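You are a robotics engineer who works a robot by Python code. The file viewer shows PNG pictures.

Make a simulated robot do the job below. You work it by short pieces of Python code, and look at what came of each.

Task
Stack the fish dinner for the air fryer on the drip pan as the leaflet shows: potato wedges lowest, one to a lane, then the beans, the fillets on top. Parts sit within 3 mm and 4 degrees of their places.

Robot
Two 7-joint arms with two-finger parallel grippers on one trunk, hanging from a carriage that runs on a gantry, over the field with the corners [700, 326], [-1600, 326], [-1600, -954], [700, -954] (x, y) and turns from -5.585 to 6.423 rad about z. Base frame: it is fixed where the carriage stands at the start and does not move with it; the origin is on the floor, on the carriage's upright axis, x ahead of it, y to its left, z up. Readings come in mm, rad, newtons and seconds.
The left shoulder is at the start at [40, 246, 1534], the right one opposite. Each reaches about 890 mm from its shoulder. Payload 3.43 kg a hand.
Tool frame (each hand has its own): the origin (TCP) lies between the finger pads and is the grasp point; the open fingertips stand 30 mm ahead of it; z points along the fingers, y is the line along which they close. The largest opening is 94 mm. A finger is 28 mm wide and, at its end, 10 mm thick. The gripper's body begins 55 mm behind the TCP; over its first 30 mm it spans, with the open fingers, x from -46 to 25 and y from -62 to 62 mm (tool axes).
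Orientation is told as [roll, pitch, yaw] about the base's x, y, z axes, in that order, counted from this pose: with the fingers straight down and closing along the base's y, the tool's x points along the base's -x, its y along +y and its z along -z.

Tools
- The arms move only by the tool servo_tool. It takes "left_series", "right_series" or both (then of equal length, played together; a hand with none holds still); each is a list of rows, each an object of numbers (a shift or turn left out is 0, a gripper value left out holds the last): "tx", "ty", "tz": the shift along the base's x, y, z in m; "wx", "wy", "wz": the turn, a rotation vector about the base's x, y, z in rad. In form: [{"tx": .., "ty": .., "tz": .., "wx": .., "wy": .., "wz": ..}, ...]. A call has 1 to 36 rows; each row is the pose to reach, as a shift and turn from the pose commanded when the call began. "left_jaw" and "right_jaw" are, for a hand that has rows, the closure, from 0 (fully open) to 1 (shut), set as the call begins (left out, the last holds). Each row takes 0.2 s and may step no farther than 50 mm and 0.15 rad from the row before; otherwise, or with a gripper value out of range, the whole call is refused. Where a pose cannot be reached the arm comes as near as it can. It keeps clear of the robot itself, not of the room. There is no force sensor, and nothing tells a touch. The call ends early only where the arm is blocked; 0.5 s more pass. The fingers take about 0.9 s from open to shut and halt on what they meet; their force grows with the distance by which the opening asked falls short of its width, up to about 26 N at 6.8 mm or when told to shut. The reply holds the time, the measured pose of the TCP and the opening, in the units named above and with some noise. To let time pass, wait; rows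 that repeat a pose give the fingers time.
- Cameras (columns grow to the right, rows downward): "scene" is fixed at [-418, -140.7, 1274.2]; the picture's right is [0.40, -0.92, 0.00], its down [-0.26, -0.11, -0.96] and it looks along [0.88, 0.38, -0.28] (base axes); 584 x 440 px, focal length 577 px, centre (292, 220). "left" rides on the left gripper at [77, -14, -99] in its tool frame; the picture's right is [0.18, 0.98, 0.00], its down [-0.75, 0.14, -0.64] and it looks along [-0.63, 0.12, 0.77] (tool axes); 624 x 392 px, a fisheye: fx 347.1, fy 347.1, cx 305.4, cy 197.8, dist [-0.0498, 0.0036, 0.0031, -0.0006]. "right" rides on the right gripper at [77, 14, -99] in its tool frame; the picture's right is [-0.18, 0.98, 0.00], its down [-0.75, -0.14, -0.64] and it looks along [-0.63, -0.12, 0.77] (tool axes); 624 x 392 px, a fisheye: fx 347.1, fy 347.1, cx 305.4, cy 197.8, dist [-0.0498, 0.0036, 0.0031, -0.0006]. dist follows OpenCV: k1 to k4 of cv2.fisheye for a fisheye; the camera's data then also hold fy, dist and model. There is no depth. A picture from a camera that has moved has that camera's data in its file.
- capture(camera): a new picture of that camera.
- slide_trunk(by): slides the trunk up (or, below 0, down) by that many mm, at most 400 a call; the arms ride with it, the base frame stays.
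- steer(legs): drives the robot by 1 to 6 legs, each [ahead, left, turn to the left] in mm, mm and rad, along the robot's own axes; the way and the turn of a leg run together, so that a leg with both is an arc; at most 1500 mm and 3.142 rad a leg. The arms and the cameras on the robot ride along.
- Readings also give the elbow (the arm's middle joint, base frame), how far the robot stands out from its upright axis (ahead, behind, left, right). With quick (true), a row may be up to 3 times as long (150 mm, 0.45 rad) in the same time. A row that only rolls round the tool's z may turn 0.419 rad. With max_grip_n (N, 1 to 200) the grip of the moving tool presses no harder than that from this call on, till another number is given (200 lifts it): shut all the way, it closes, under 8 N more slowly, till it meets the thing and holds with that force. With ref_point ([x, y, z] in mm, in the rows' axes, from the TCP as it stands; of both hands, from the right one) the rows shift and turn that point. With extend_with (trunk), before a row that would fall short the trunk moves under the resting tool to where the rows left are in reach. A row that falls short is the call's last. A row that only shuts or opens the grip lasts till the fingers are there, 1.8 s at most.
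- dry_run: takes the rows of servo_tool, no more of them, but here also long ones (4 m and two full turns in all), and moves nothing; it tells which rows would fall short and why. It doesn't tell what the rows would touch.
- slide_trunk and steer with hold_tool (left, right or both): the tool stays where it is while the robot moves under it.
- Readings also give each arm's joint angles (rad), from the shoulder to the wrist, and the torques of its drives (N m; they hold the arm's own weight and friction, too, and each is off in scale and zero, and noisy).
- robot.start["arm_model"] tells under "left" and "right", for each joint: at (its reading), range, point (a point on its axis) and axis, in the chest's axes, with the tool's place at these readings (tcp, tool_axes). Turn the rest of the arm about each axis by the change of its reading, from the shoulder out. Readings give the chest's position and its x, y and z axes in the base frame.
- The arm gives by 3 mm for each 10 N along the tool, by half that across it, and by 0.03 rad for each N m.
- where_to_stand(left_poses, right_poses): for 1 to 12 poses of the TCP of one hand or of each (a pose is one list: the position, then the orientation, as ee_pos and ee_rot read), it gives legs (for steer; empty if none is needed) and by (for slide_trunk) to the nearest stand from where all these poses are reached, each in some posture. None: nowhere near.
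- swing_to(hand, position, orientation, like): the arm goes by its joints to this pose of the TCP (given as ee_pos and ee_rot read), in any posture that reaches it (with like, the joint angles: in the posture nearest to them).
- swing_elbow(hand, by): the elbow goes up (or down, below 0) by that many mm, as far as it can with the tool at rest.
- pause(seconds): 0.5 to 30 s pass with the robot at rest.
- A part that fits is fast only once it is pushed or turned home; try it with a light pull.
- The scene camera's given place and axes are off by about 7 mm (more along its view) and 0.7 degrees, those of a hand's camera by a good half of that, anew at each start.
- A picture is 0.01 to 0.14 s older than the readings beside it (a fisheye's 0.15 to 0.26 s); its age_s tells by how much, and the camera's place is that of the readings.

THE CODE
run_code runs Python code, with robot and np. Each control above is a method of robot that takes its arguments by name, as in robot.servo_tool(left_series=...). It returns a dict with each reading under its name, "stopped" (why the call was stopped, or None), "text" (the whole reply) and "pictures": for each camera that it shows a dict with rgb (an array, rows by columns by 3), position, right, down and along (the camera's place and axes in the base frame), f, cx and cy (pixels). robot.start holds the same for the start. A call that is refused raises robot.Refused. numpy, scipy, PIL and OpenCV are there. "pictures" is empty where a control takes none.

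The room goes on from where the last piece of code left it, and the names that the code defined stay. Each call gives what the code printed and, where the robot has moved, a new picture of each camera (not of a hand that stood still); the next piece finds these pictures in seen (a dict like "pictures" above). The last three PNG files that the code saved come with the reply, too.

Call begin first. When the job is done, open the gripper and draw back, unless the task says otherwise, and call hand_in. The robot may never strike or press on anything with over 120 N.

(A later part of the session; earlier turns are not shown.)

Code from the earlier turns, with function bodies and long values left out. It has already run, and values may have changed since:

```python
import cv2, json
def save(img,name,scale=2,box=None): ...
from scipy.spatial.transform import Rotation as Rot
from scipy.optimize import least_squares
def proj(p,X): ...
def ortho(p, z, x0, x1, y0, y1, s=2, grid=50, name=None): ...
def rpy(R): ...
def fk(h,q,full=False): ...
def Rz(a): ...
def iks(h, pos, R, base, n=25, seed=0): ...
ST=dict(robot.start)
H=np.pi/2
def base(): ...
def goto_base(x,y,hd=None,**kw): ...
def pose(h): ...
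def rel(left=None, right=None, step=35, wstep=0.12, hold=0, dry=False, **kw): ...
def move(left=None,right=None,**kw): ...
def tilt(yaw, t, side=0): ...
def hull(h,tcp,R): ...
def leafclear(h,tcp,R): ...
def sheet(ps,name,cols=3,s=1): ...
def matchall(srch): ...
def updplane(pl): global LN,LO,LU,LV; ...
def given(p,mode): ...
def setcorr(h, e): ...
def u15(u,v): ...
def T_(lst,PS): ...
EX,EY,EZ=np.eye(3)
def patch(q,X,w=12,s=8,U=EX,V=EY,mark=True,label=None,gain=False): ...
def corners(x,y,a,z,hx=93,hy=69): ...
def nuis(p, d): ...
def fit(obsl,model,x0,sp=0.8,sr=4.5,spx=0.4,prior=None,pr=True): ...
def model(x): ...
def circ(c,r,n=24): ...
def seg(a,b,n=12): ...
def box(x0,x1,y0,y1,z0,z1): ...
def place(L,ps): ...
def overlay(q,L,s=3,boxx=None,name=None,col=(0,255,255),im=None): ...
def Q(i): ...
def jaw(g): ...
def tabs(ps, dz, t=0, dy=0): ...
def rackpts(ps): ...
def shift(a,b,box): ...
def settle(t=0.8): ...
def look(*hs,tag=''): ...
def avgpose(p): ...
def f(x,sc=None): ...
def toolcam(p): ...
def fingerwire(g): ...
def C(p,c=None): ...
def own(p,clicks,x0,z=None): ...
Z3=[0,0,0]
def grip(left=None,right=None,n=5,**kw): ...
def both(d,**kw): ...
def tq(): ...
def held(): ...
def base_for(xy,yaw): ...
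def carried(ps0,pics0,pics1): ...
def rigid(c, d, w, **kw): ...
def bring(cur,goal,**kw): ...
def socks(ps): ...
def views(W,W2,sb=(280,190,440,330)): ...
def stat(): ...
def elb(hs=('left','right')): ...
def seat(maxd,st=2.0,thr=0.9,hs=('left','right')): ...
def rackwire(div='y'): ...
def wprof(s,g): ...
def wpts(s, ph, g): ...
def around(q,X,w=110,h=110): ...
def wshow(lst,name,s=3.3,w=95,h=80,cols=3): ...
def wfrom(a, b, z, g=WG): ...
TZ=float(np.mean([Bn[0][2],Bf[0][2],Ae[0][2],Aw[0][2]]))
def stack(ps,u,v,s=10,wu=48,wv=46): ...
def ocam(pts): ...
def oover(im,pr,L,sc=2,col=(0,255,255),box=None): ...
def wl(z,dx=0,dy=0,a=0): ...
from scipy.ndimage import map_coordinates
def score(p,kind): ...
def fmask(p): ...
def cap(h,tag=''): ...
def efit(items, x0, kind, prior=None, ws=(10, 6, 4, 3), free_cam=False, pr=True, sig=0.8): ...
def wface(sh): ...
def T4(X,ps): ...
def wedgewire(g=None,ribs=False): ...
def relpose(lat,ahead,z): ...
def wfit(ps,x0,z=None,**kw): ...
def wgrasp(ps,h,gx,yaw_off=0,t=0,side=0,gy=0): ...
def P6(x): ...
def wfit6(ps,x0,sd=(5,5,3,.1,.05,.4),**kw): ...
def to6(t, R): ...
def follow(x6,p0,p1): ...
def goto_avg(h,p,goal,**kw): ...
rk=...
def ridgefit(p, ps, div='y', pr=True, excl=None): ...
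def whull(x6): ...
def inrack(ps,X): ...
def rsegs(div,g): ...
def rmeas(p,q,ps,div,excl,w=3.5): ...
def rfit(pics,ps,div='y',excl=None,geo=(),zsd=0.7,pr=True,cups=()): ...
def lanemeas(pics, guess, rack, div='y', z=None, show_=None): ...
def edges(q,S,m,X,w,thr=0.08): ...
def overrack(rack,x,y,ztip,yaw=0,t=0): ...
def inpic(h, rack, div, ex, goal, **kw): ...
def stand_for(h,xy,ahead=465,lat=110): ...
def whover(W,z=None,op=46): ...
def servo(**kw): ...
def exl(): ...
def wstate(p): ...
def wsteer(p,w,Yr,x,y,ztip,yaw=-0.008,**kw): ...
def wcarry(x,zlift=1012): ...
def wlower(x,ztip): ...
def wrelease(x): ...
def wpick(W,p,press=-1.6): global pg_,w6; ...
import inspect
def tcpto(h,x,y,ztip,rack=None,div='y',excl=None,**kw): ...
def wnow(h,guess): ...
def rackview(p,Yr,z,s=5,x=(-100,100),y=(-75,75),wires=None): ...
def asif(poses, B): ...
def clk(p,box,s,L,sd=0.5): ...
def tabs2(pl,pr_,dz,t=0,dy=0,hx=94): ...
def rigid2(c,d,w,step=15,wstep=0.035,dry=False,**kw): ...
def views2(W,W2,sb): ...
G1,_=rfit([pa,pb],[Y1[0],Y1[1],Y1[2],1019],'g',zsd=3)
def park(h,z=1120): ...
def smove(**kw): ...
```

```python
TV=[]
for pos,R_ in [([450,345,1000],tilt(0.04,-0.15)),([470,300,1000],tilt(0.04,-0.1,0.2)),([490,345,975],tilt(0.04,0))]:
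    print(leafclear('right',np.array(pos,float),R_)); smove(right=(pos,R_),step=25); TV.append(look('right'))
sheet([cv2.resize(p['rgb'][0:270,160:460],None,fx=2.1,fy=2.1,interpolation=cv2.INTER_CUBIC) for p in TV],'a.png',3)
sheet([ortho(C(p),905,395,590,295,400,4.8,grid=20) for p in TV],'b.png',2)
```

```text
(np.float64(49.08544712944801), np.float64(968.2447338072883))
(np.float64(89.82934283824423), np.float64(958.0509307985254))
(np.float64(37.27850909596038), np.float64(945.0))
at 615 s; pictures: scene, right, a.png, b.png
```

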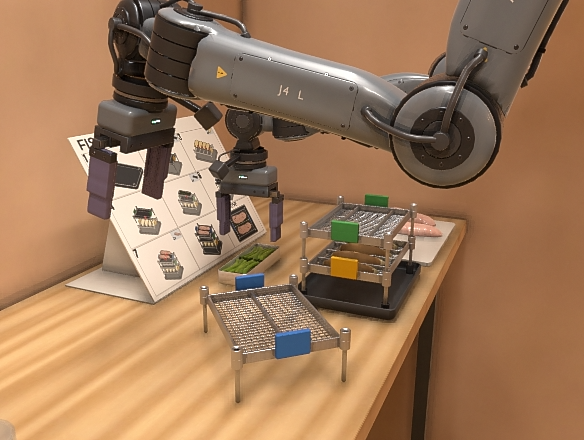

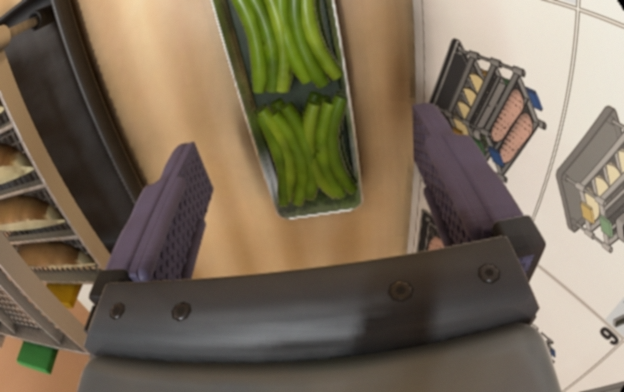

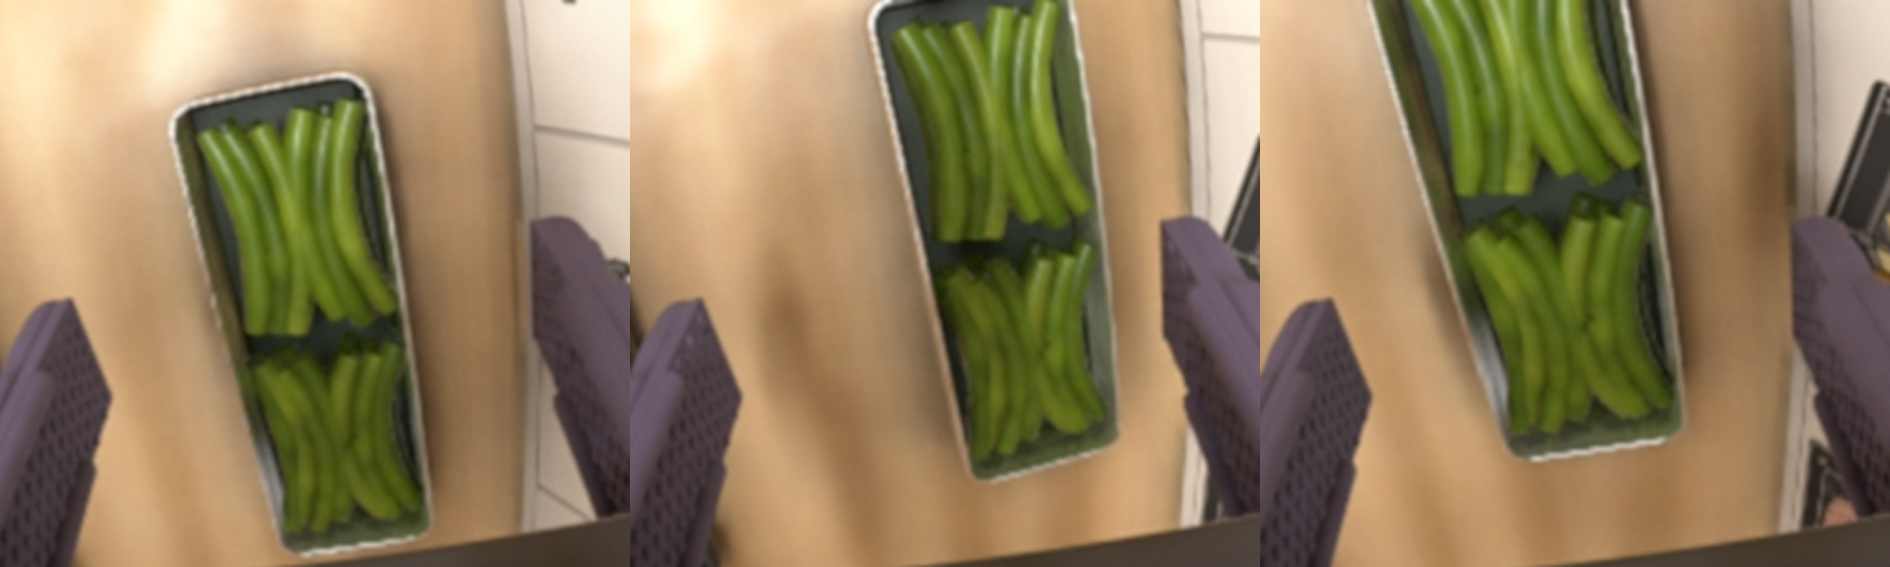

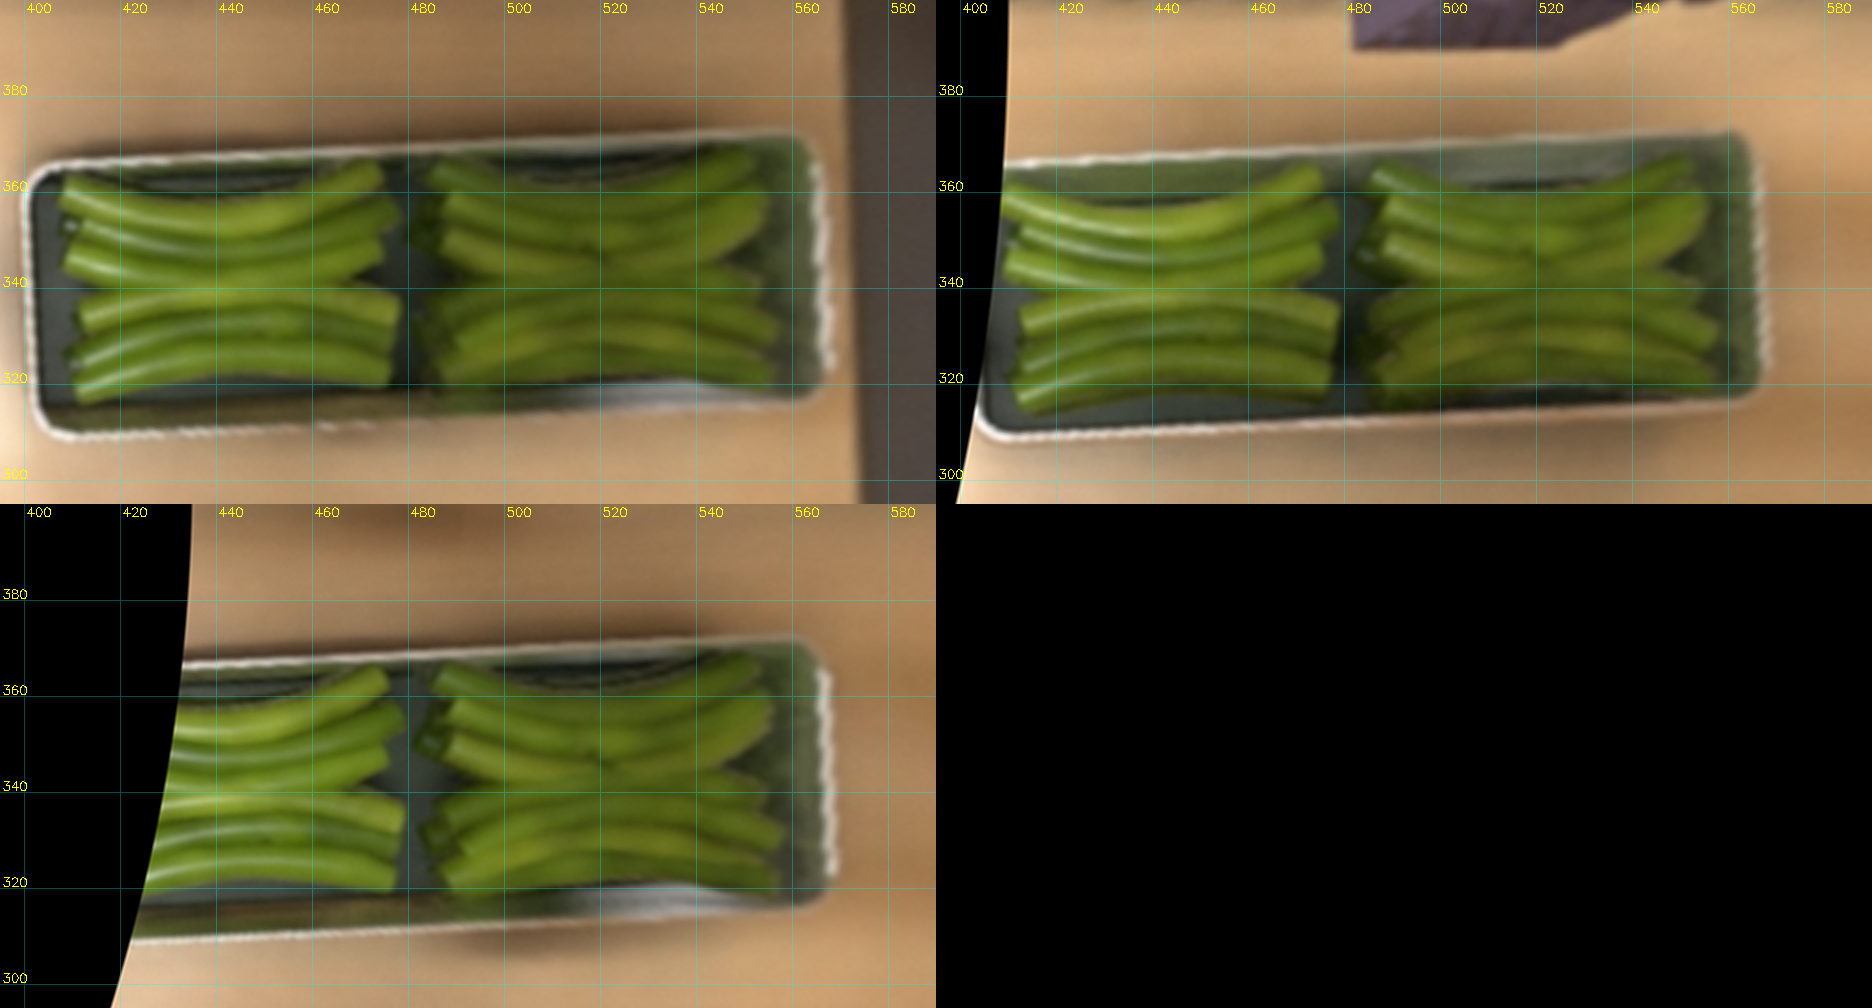

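```python
TG=dict(a=82.3,b=28.0)
def tsegs(g):
    return [(np.array([x,s*g['b'],0.]),EX,EY) for x in np.arange(-66,67,12) for s in(-1,1)]+[(np.array([s*g['a'],y,0.]),EY,EX) for y in(-13,0,13) for s in(-1,1)]
def lmeas(p,q,T,segs,w=3.0,half=6,thr=18):
    g=cv2.GaussianBlur(p['rgb'].astype(np.float32),(0,0),.6)[...,2]; m=cv2.erode(fmask(p).copy(),np.ones((3,3),np.uint8),borderValue=0); out=[]
    for i,(c,t,n) in enumerate(segs):
        k=np.arange(-w-1,w+1.01,.15); X=c+np.linspace(-half,half,13)[:,None,None]*t+k[None,:,None]*n; uv=proj(q,T(X))
        if (map_coordinates(m,[uv[...,1],uv[...,0]],order=0,cval=0)==0).any(): continue
        v=map_coordinates(g,[uv[...,1],uv[...,0]],order=1).mean(0); j=v.argmax()
        if j<6 or j>len(k)-7: continue
        lo=max(v[:j].min(),v[j:].min())
        if v[j]-lo<thr: continue
        ww=np.clip(v-(lo+v[j])/2,0,None)*(np.abs(k-k[j])<2.5); off=(ww*k).sum()/ww.sum()
        a=proj(q,T(c+off*n)); d=proj(q,T(c+off*n+t))-a; out.append((i,a,np.array([d[1],-d[0]])/np.linalg.norm(d)))
    return out
def tfit(pics,ps,geo=(),zsd=2,pr=True):
    ps=np.array(ps,float); n=4+len(geo); x=np.r_[ps,[TG[k] for k in geo],np.zeros(6*len(pics))]; multi=len(pics)>1
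    cam=lambda k,x:nuis(pics[k],x[n+6*k:n+6*k+6]) if multi else C(pics[0])
    for it in range(2):
        M=[lmeas(p,cam(k,x),lambda X:T4(X,x[:4]),tsegs(TG)) for k,p in enumerate(pics)]
        def f(x):
            g=dict(TG); g.update(zip(geo,x[4:n])); S=np.array([s[0] for s in tsegs(g)])
            r=np.concatenate([np.sum((proj(cam(k,x),T4(S[[a[0] for a in m]],x[:4]))-[a[1] for a in m])*[a[2] for a in m],1)/.5 for k,m in enumerate(M) if m]); r=np.sign(r)*np.sqrt(np.log1p(r**2))
            return np.r_[r,(x[3]-ps[3])/zsd,(x[:2]-ps[:2])/5,(x[n:].reshape(-1,6)/[.5,.5,.5,1.2,1.2,1.2]).ravel()]
        s=least_squares(f,x,x_scale='jac',max_nfev=30); x=s.x
    N=sum(map(len,M))
    if pr: print('tray',x[:n].round(3),[len(m) for m in M],'rms',np.sqrt(np.mean(s.fun[:N]**2)).round(2))
    return x[:n]
def traywire(h=23,r=7):
    a,b=TG['a'],TG['b']; P_=[]
    for k,(sx,sy) in enumerate([(1,1),(-1,1),(-1,-1),(1,-1)]):
        for t in np.linspace(0,np.pi/2,6)+k*np.pi/2: P_.append([sx*(a-r)+r*np.cos(t),sy*(b-r)+r*np.sin(t),0])
    P_=np.array(P_+P_[:1]); D=np.vstack([np.linspace(P_[i],P_[i+1],8 if i%6==5 else 2) for i in range(len(P_)-1)])
    return [D,D-[0,0,h]]
x=tfit(TV,[484,340.7,0.042,905.5],geo=('a','b'),zsd=5); TG.update(a=x[4],b=x[5]); T0=x[:4]
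sheet([overlay(C(p),place(traywire(T0[3]-TZ),T0),2.1,(160,0,460,270)) for p in TV],'a.png',3)
ps=look('scene'); overlay(C(ps),place(traywire(T0[3]-TZ),T0),12,(205,230,295,295),'b.png');
```

```text
tray [483.811 340.323   0.046 905.744  83.033  28.531] [19, 24, 21] rms 0.36
at 616 s; pictures: scene, a.png, b.png
```

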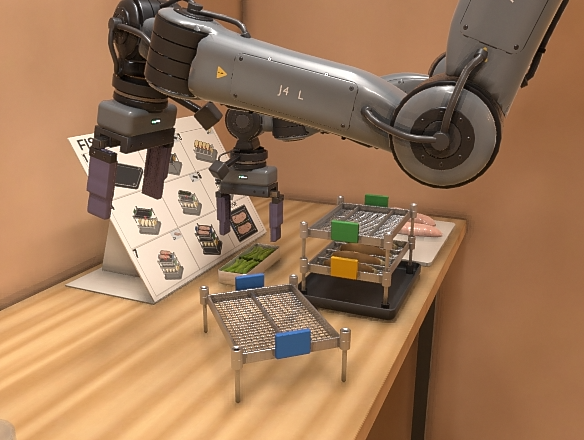

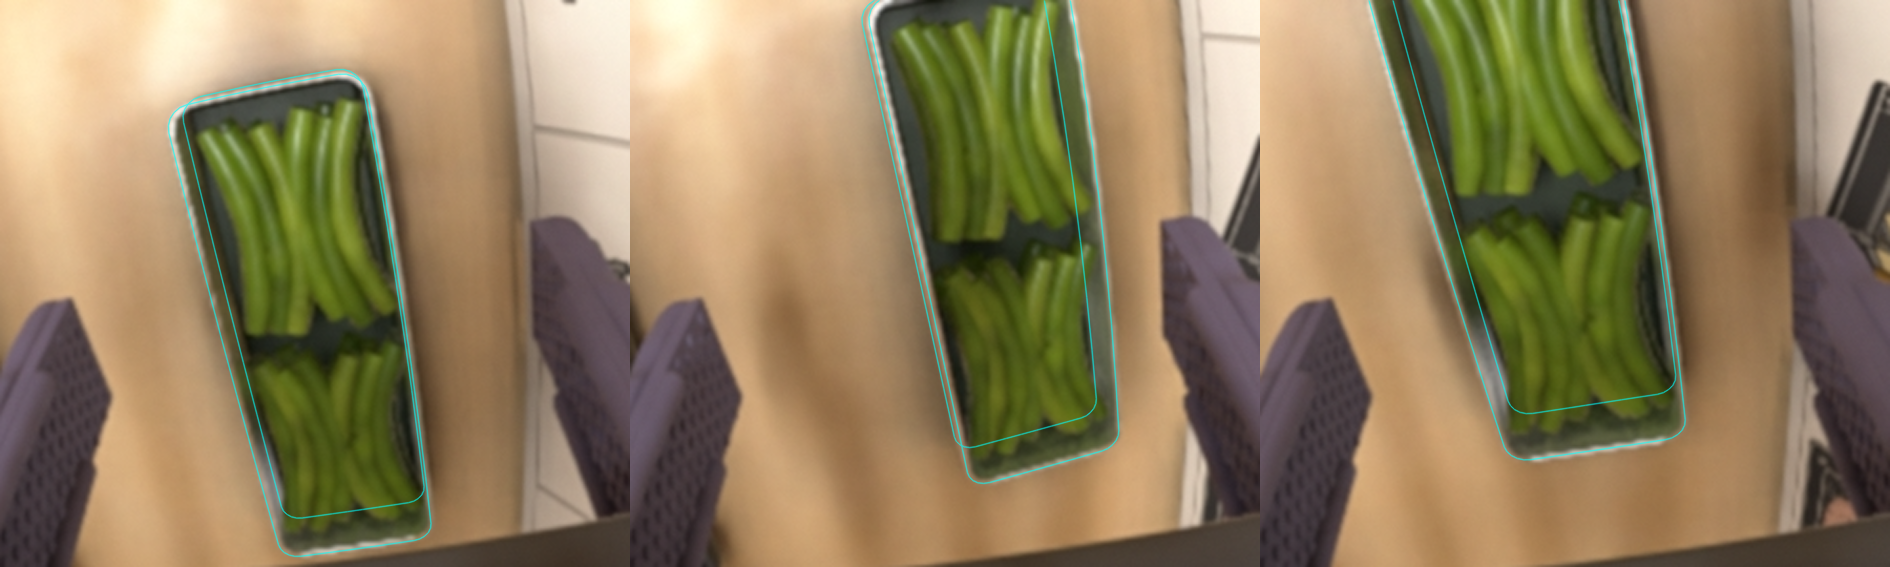

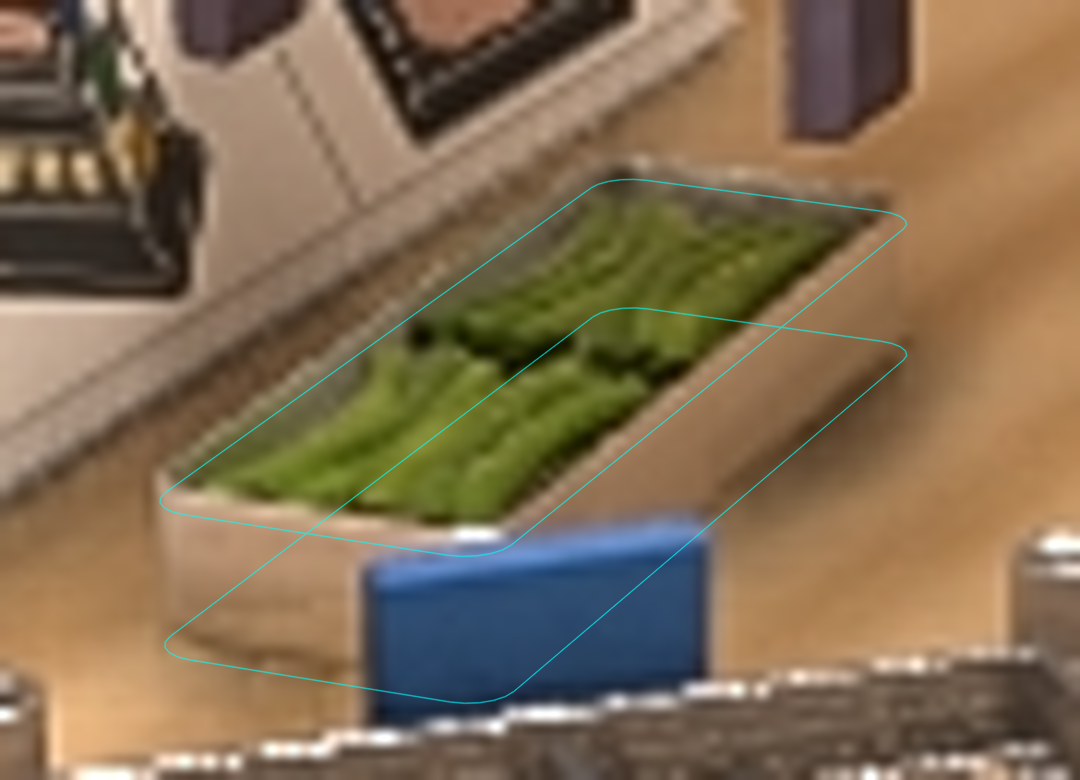

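```python
Rg=tilt(T0[2],0)
smove(right=([T0[0],T0[1],945],Rg),right_jaw=jaw(76),step=12)
p=look('right'); T1=tfit([p],T0,zsd=.5); print(inrack(T1,avgpose(p)[0]),p['gap'])
goto_avg('right',p,(np.array([T1[0],T1[1],935.]),tilt(T1[2],0)))
p=look('right'); T1=tfit([p],T0,zsd=.5); print(inrack(T1,avgpose(p)[0]),p['gap'])
t,R=avgpose(p); rel(right=([T1[0]-t[0],T1[1]-t[1],921.2-t[2]],Z3),step=6)
p=look('right'); T1=tfit([p],T0,zsd=.5); print(inrack(T1,avgpose(p)[0]),p['gap'],avgpose(p)[0],rpy(avgpose(p)[1]))
overlay(C(p),place(traywire(),T1),3,(130,0,490,270),'a.png');
```

```text
tray [484.217 339.679   0.047 905.767] [19] rms 0.65
[-2.298 -0.228 38.289] 78.0
tray [484.127 340.407   0.047 905.244] [17] rms 0.7
[ 0.575  0.021 29.674] 75.9
tray [484.104 339.976   0.04  905.952] [12] rms 0.62
[ 0.564  0.73  15.609] 75.9 [484.638 340.728 921.561] [-0.002  0.002  0.043]
at 621 s; pictures: scene, right, a.png
```

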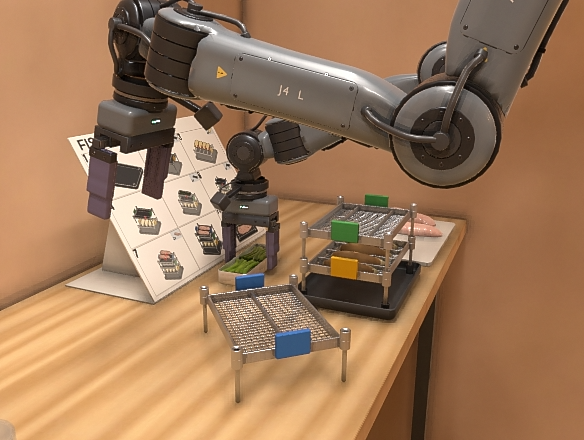

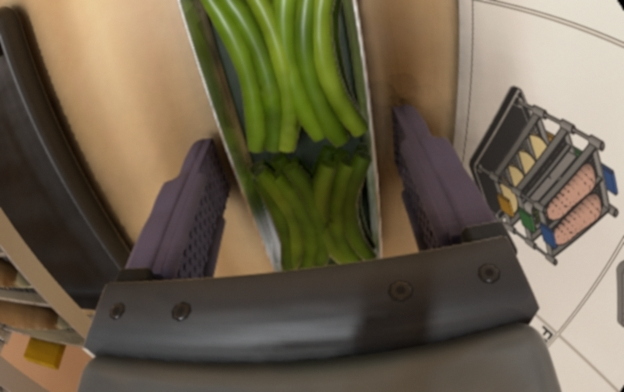

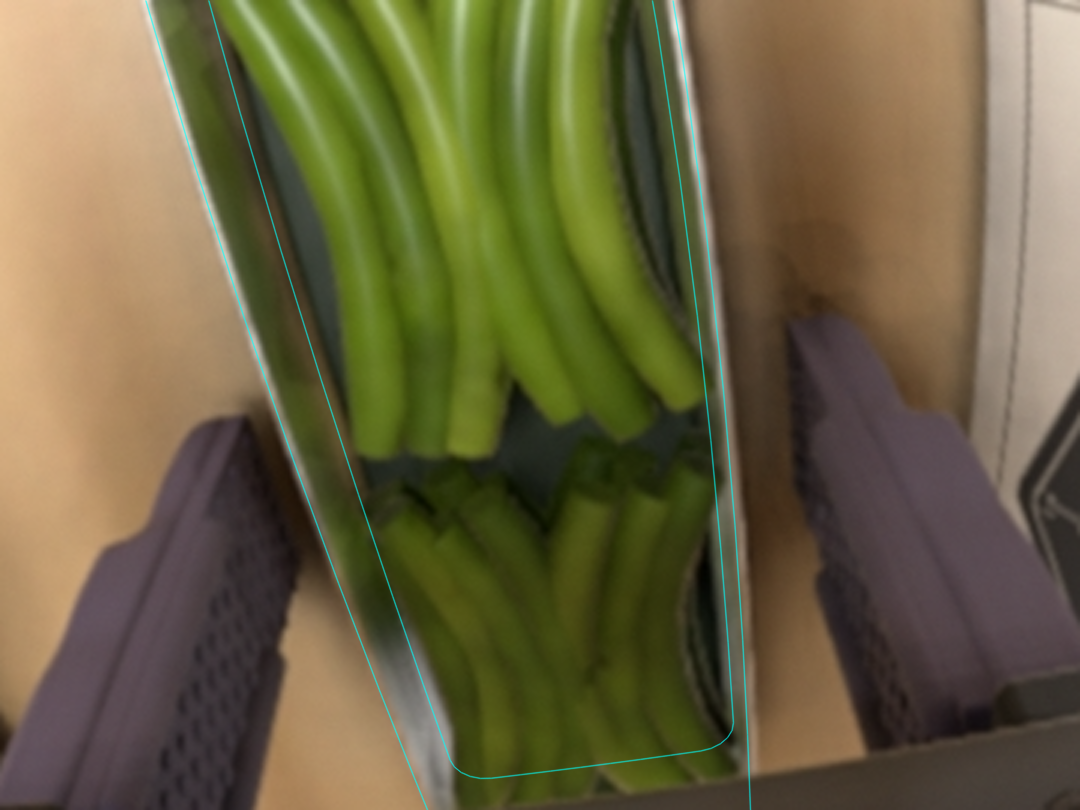

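```python
p0=p
grip(right=1,max_grip_n=15); pt=look('right'); print(pt['gap'],avgpose(pt)[0])
Tg=tfit([pt],[484.1,340.3,0.045,905.75],zsd=.3)
rel(right=([0,0,15],Z3),step=5); p=look('right'); print(p['gap'],avgpose(p)[0],rpy(avgpose(p)[1]))
def flow(p,q,bx):
    a=cv2.cvtColor(p['rgb'],cv2.COLOR_RGB2GRAY)[bx[1]:bx[3],bx[0]:bx[2]].astype(np.float32); b=cv2.cvtColor(q['rgb'],cv2.COLOR_RGB2GRAY)[bx[1]:bx[3],bx[0]:bx[2]].astype(np.float32)
    M=np.eye(2,3,dtype=np.float32); cc_,M=cv2.findTransformECC(a,b,M,cv2.MOTION_TRANSLATION); return M[:,2].round(2),round(cc_,3)
for bx_ in [(245,110,365,190),(230,10,345,90),(280,190,370,255)]: print(flow(p0,pt,bx_),flow(pt,p,bx_))
```

```text
57.6 [484.721 340.587 921.497]
tray [484.142 340.69    0.045 905.831] [6] rms 0.16
57.6 [484.9   340.515 935.411] [-0.002  0.001  0.043]
(array([ 1.38, -0.35], dtype=float32), 0.973) (array([-0.07, -0.  ], dtype=float32), 0.994)
(array([ 1.87, -0.44], dtype=float32), 0.965) (array([0.03, 0.01], dtype=float32), 0.999)
(array([ 1.12, -0.1 ], dtype=float32), 0.97) (array([-0.03,  0.01], dtype=float32), 0.99)
at 626 s; pictures: scene, right
```

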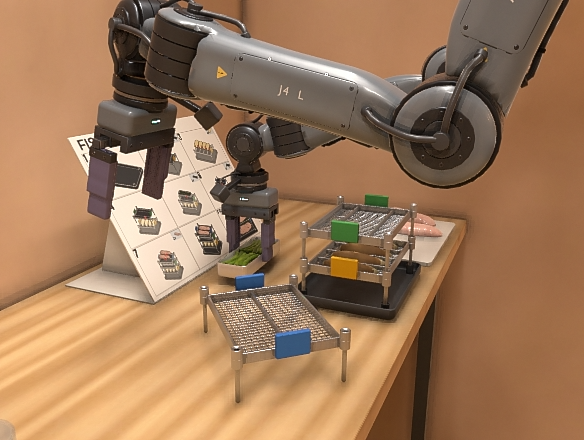

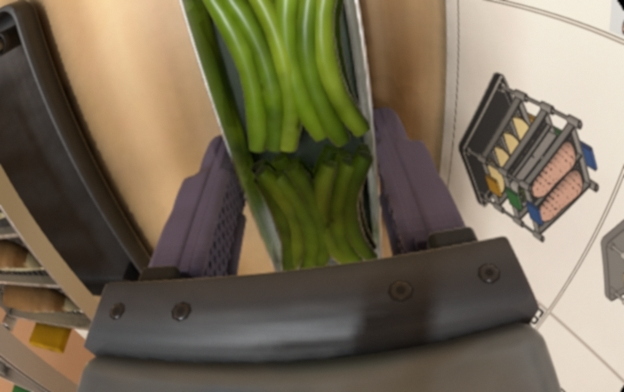

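```python
t,R=pose('right'); smove(right=([t[0],t[1],1084],tilt(G1[2],0)),step=14)
print(ST['right_joint angles'],ST['right_finger_gap'])
t,_=pose('right'); bx,by,bh,_=base(); goto_base(bx+G1[0]+0.5-t[0],by+G1[1]-t[1])
def tstate(p,pr=True):
    ta,Ra=avgpose(pt); tb,Rb=avgpose(p); Rm=Rb@Ra.T
    c=tb+Rm@(np.array([Tg[0],Tg[1],Tg[3]])-ta); Rt=Rm@Rz(Tg[2]); return c,Rt
p=look('right'); c,Rt=tstate(p); print(inrack(G1,c),Rot.from_matrix(Rt).as_rotvec(),[flow(pt,p,b) for b in [(245,110,365,190),(230,10,345,90),(280,190,370,255)]])
im=overlay(C(p),place(traywire(),(c,Rt)),2.6,(0,0,624,290)); overlay(C(p),place(rackwire('g'),G1),2.6,(0,0,624,290),'a.png',col=(255,0,0),im=im);
```

```text
[0.396, -0.084, -0.246, 1.361, 0.103, -1.773, 1.712] 57.6
[ 1.247 -1.539 51.535] [ 0.003 -0.005  0.016] [(array([-0.28, -0.39], dtype=float32), 0.888), (array([-0.01, -1.01], dtype=float32), 0.91), (array([ 0.12, -0.36], dtype=float32), 0.895)]
at 632 s; pictures: scene, right, left, a.png
```

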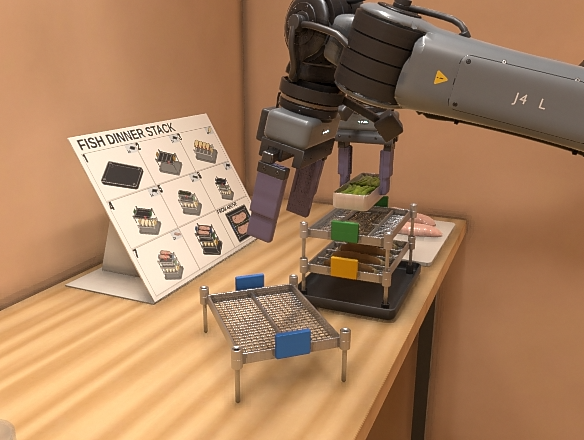

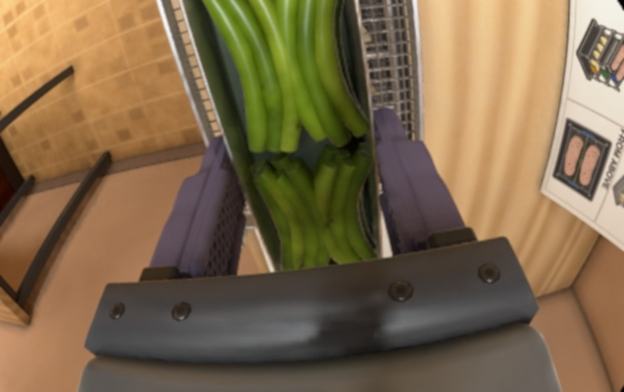

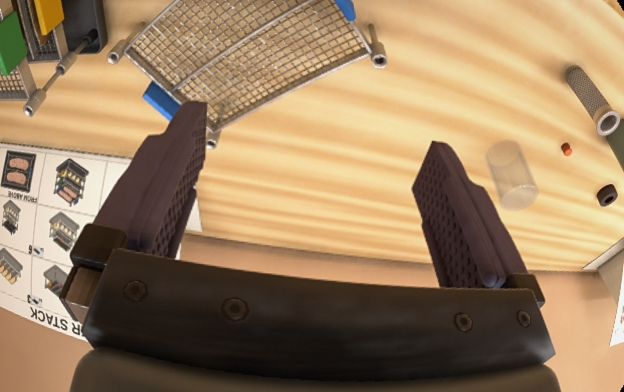

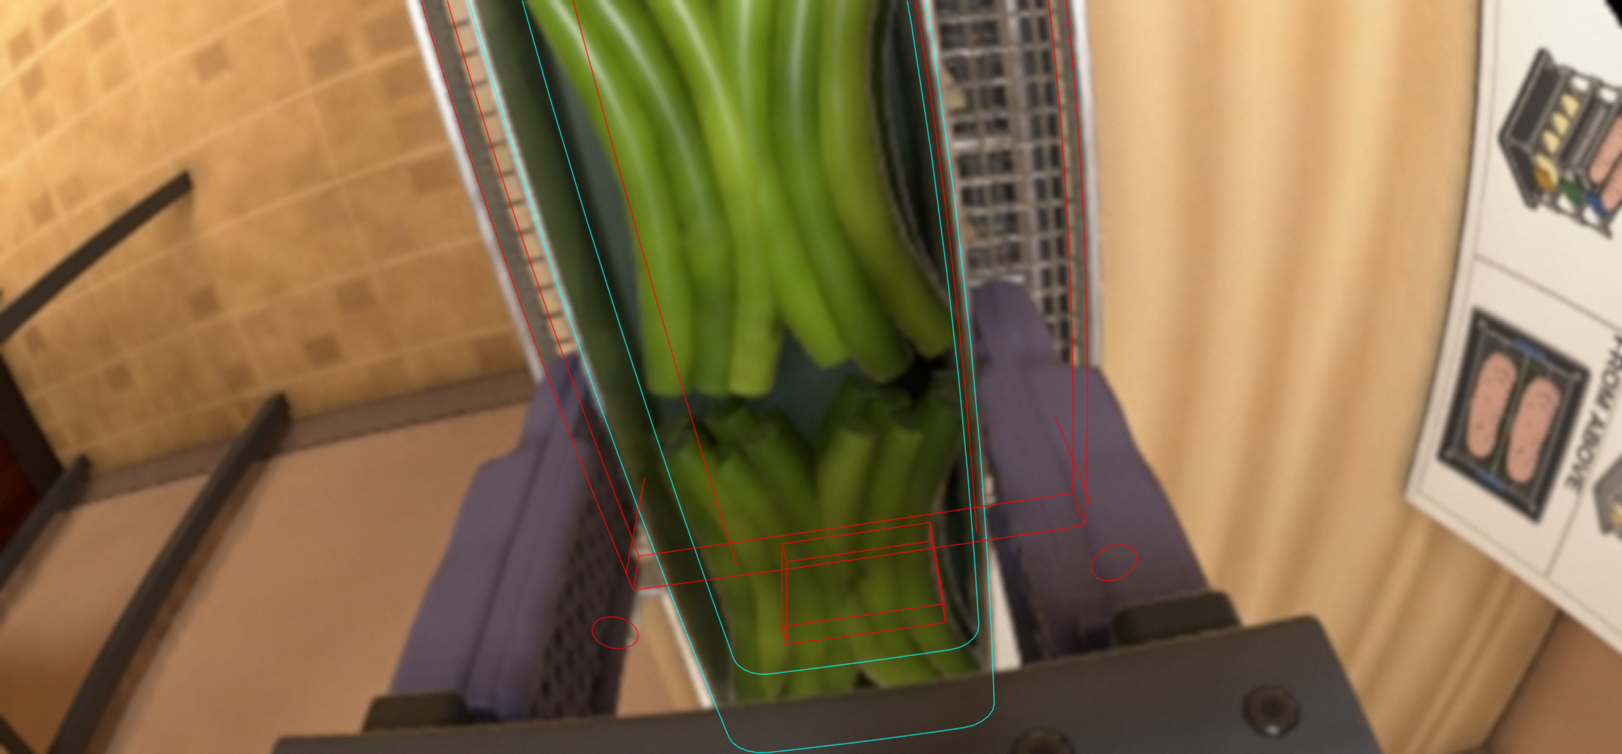

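```python
def tgo(zb,pr=True):
    # bring the tray's bottom to zb (rack frame), centred
    p=look('right'); c,Rt=tstate(p); hullT=np.vstack(place(traywire(),(c,Rt)))
    Gr,_=rfit([p],G1,'g',[hullT],zsd=.4,pr=pr); w=Rot.from_matrix(Rt).as_rotvec()
    Gr[0]=G1[0]-(Gr[1]-G1[1])*G1[2]
    print('tray in rack',inrack(Gr,c).round(2),'rot',(w-[0,0,Gr[2]]).round(4),'G1:',inrack(G1,c).round(2),'elb',elb(['right']))
    if zb is not None:
        g=rk(Gr,0,0,zb+23.25); g[2]=G1[3]+zb+23.25; yaw=(Gr[2]+G1[2])/2
        rel(right=(g-c,np.array([0,0,yaw])-w),step=7)
    return p,c,Rt,Gr
tgo(14); tgo(-4); tgo(-10); p,c,Rt,Gr=tgo(None)
im=overlay(C(p),place(traywire(),(c,Rt)),2.6,(0,0,624,290)); overlay(C(p),place(rackwire('g'),Gr),2.6,(0,0,624,290),'a.png',col=(255,0,0),im=im);
ps=look('scene'); save(ps,'b.png',9,(290,170,430,270))
```

```text
rack [ 486.725  127.727    0.032 1018.449] [6] rms 0.99
tray in rack [ 1.2  -2.32 51.23] rot [ 0.003 -0.005 -0.016] G1: [ 1.25 -1.54 51.54] elb [10.48]
rack [ 486.701  127.231    0.014 1018.385] [5] rms 1.05
tray in rack [-0.1   2.09 37.44] rot [-0.001 -0.     0.007] G1: [-0.1   2.35 37.68] elb [10.77]
rack [ 486.761  126.961    0.021 1018.661] [5] rms 0.68
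tray in rack [ 0.82 -0.72 17.91] rot [-0.003 -0.    -0.006] G1: [ 0.83 -0.72 18.42] elb [10.83]
rack [ 486.739  127.196    0.018 1018.691] [6] rms 0.51
tray in rack [-0.36 -0.1  12.34] rot [ 0.005  0.003 -0.004] G1: [-0.36  0.12 12.89] elb [10.86]
at 639 s; pictures: scene, right, a.png, b.png
```

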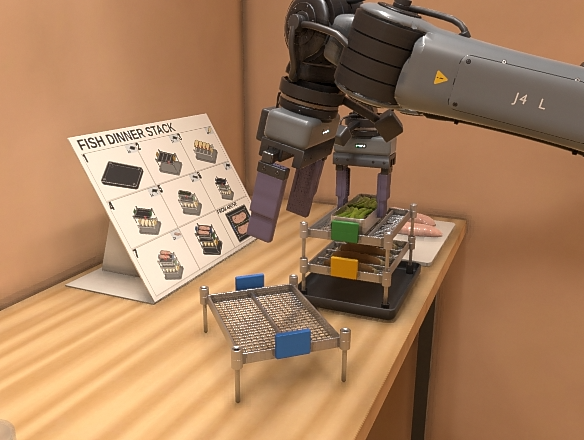

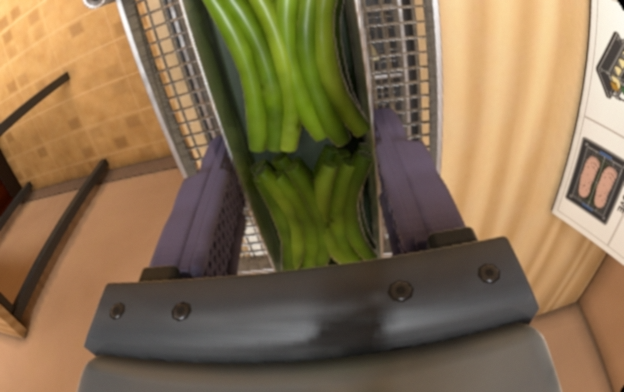

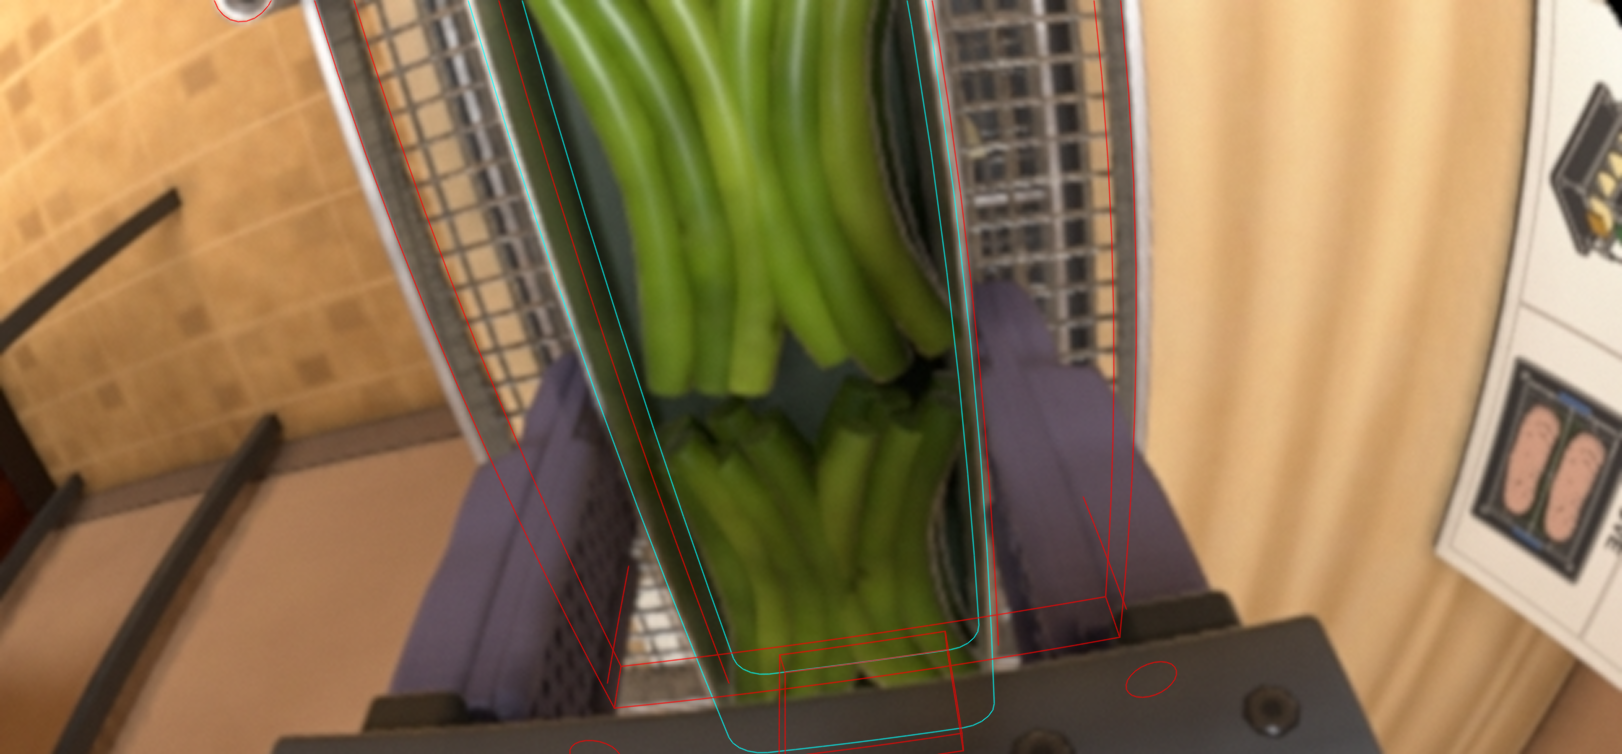

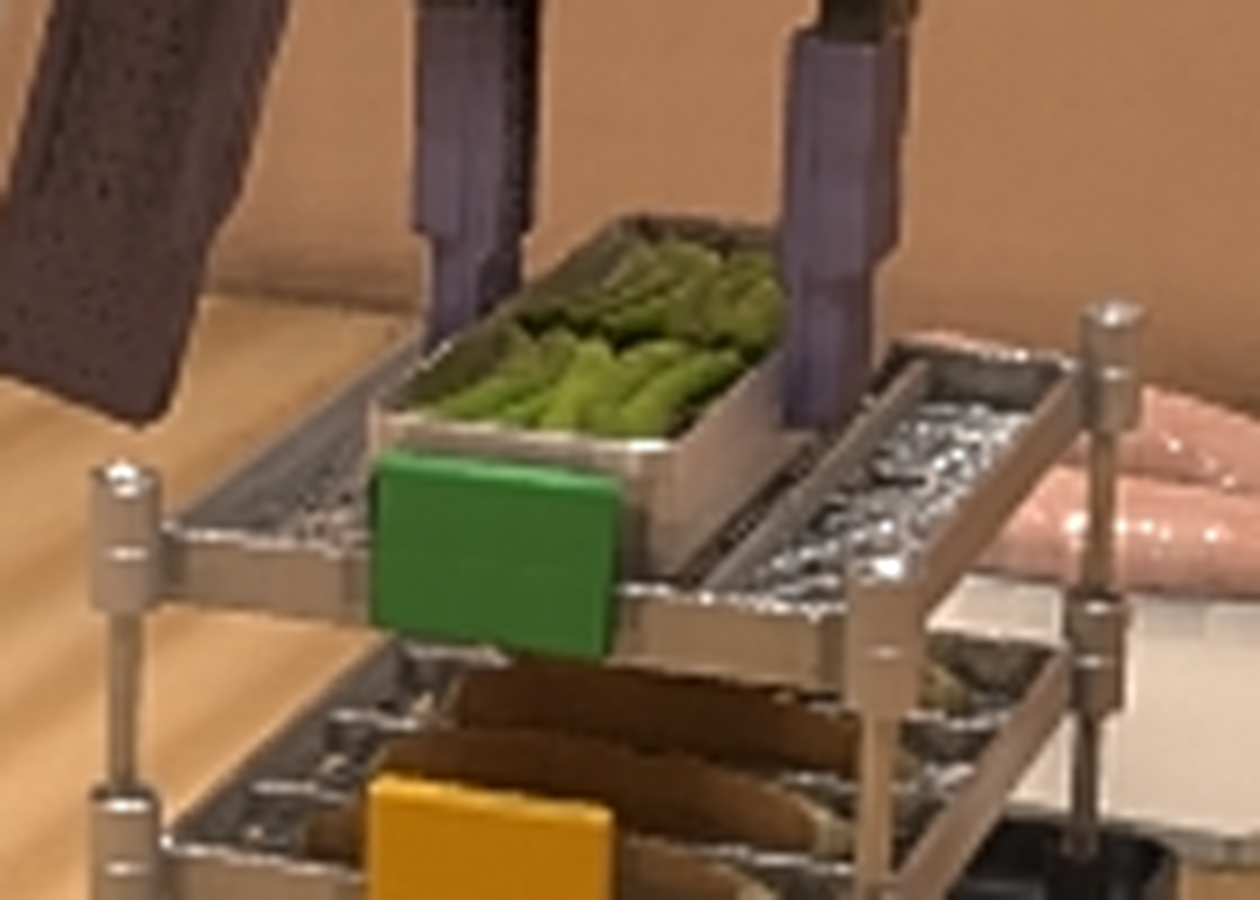

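```python
e0=elb(['right'])
rel(right=([0.3,0,-6],Z3),step=3); p,c,Rt,Gr=tgo(None,False); print([flow(pt,p,b)[0] for b in [(245,110,365,190),(230,10,345,90),(280,190,370,255)]])
for i in range(5):
    rel(right=([0,0,-1.6],Z3)); p,c,Rt,Gr=tgo(None,False); print('   ',[flow(pt,p,b)[0] for b in [(245,110,365,190),(230,10,345,90),(280,190,370,255)]])
    if (e0-elb(['right']))[0]>0.9: break
ps=look('scene'); save(ps,'b.png',9,(290,170,430,270))
```

```text
tray in rack [0.22 0.05 6.83] rot [ 0.006  0.003 -0.007] G1: [0.22 1.55 7.45] elb [10.35]
[array([-0.25, -0.19], dtype=float32), array([ 0.03, -0.96], dtype=float32), array([ 0.09, -0.32], dtype=float32)]
tray in rack [-0.12 -0.03  5.18] rot [ 0.005  0.003 -0.004] G1: [-0.12  1.36  5.74] elb [10.37]
    [array([-0.25, -0.21], dtype=float32), array([ 0.01, -0.94], dtype=float32), array([ 0.09, -0.37], dtype=float32)]
tray in rack [0.14 0.75 4.95] rot [ 0.005  0.002 -0.001] G1: [0.13 0.72 5.16] elb [10.02]
    [array([-0.25, -0.17], dtype=float32), array([ 0.04, -0.98], dtype=float32), array([ 0.1 , -0.43], dtype=float32)]
at 644 s; pictures: scene, right, b.png
```

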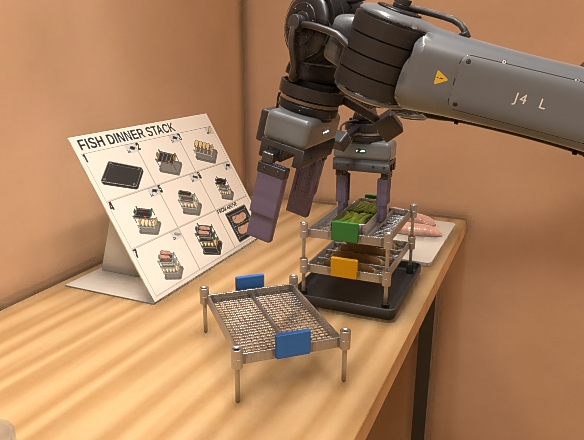

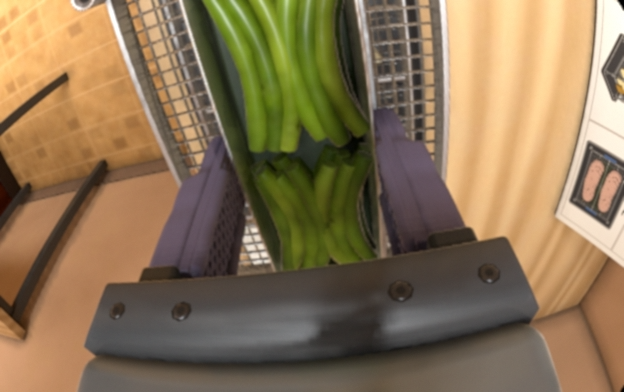

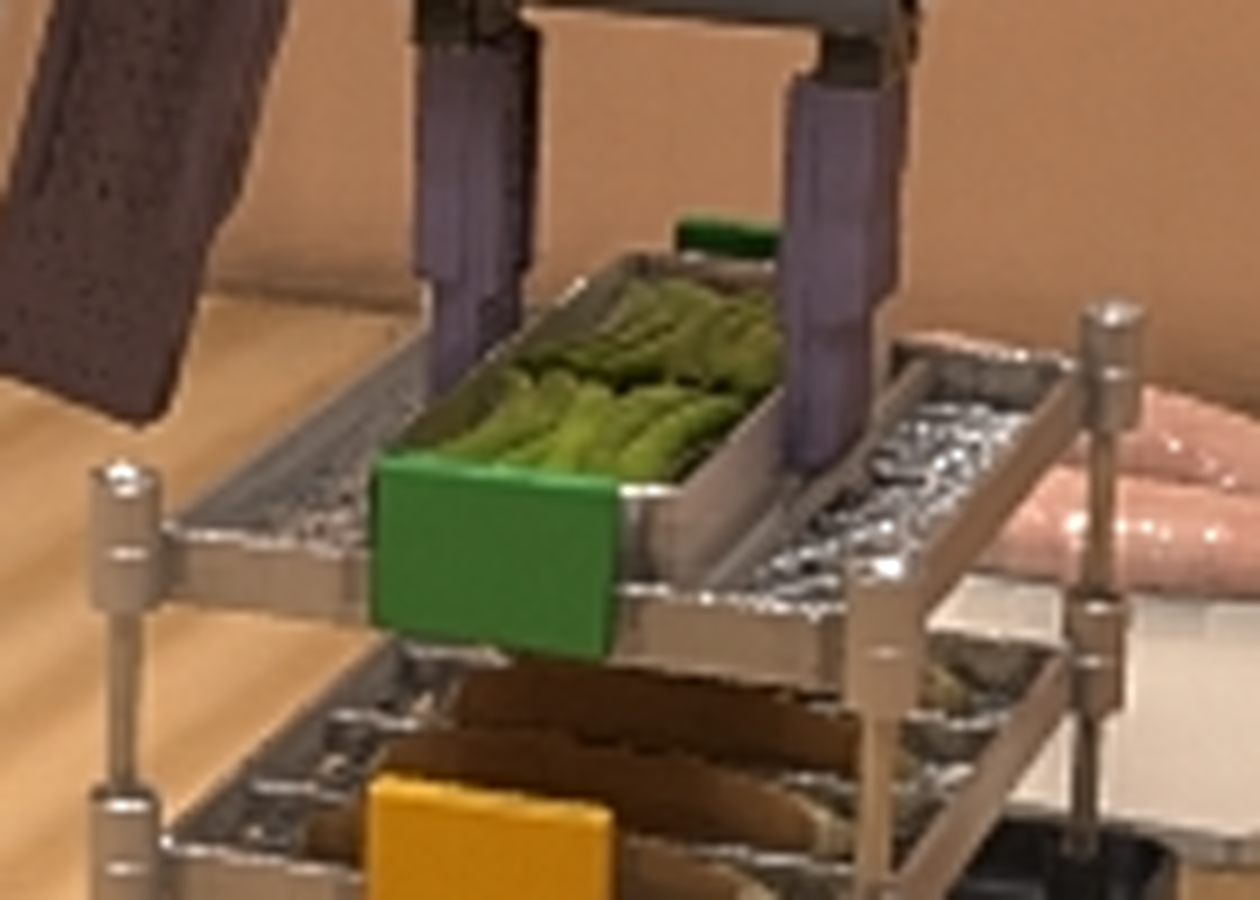

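```python
for i in range(3):
    rel(right=([0,-0.2,-1.3],Z3)); p,c,Rt,Gr=tgo(None,False); print('   ',[flow(pt,p,b)[0] for b in [(245,110,365,190),(230,10,345,90),(280,190,370,255)]])
    if elb(['right'])[0]<9.0: break
```

```text
tray in rack [-0.22 -0.08  3.75] rot [ 0.001  0.002 -0.008] G1: [-0.22  1.02  4.35] elb [9.72]
    [array([-0.24, -0.19], dtype=float32), array([ 0.05, -0.98], dtype=float32), array([ 0.12, -0.26], dtype=float32)]
tray in rack [-0.19  0.04  3.71] rot [ 0.001  0.004 -0.008] G1: [-0.19  1.18  4.33] elb [8.24]
    [array([-0.27, -0.18], dtype=float32), array([ 0.04, -0.89], dtype=float32), array([ 0.08, -0.09], dtype=float32)]
at 646 s; pictures: scene
```

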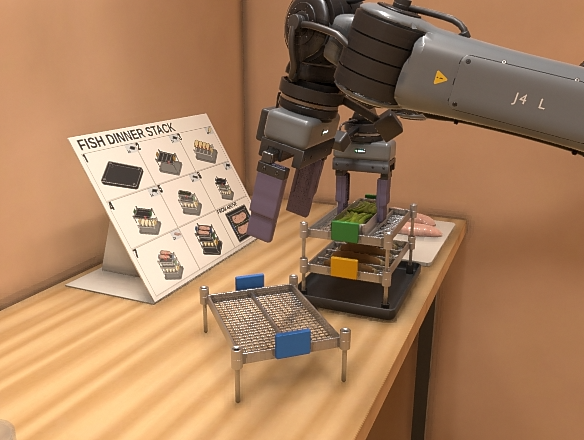

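```python
rel(right=([0,0,1.3],Z3))
grip(right=jaw(69),n=6); rel(right=([0,0,40],Z3),step=7)
TV2=[]
for pos,R_ in [(rk(G1,-30,0,75),tilt(G1[2],-0.15)),(rk(G1,-45,0,85),tilt(G1[2],-0.25))]:
    smove(right=(pos,R_),right_jaw=0,step=20); TV2.append(look('right'))
ims=[]
for p in TV2:
    Tn=tfit([p],[G1[0],G1[1],G1[2],G1[3]+4],zsd=.5); Gr,_=rfit([p],G1,'b',[np.vstack(place(traywire(),Tn))],zsd=1.5); print(inrack(Gr,Tn[[0,1,3]]),Tn[2]-Gr[2])
    im=overlay(C(p),place(traywire()[:1],Tn),2.6,(130,0,490,290)); ims.append(overlay(C(p),place(rackwire('g'),Gr),2.6,(130,0,490,290),col=(255,0,0),im=im))
sheet(ims,'a.png',2)
```

```text
tray [ 485.78   126.859    0.007 1022.307] [16] rms 1.03
rack [ 485.43   127.016    0.01  1020.165] [7] rms 0.17
[ 0.348 -0.16   2.142] -0.0028311970161037786
tray [ 486.619  126.757    0.008 1022.4  ] [16] rms 0.86
rack [ 485.852  126.434    0.005 1020.196] [8] rms 0.54
[0.769 0.319 2.204] 0.0029265249201302947
at 654 s; pictures: scene, right, a.png
```

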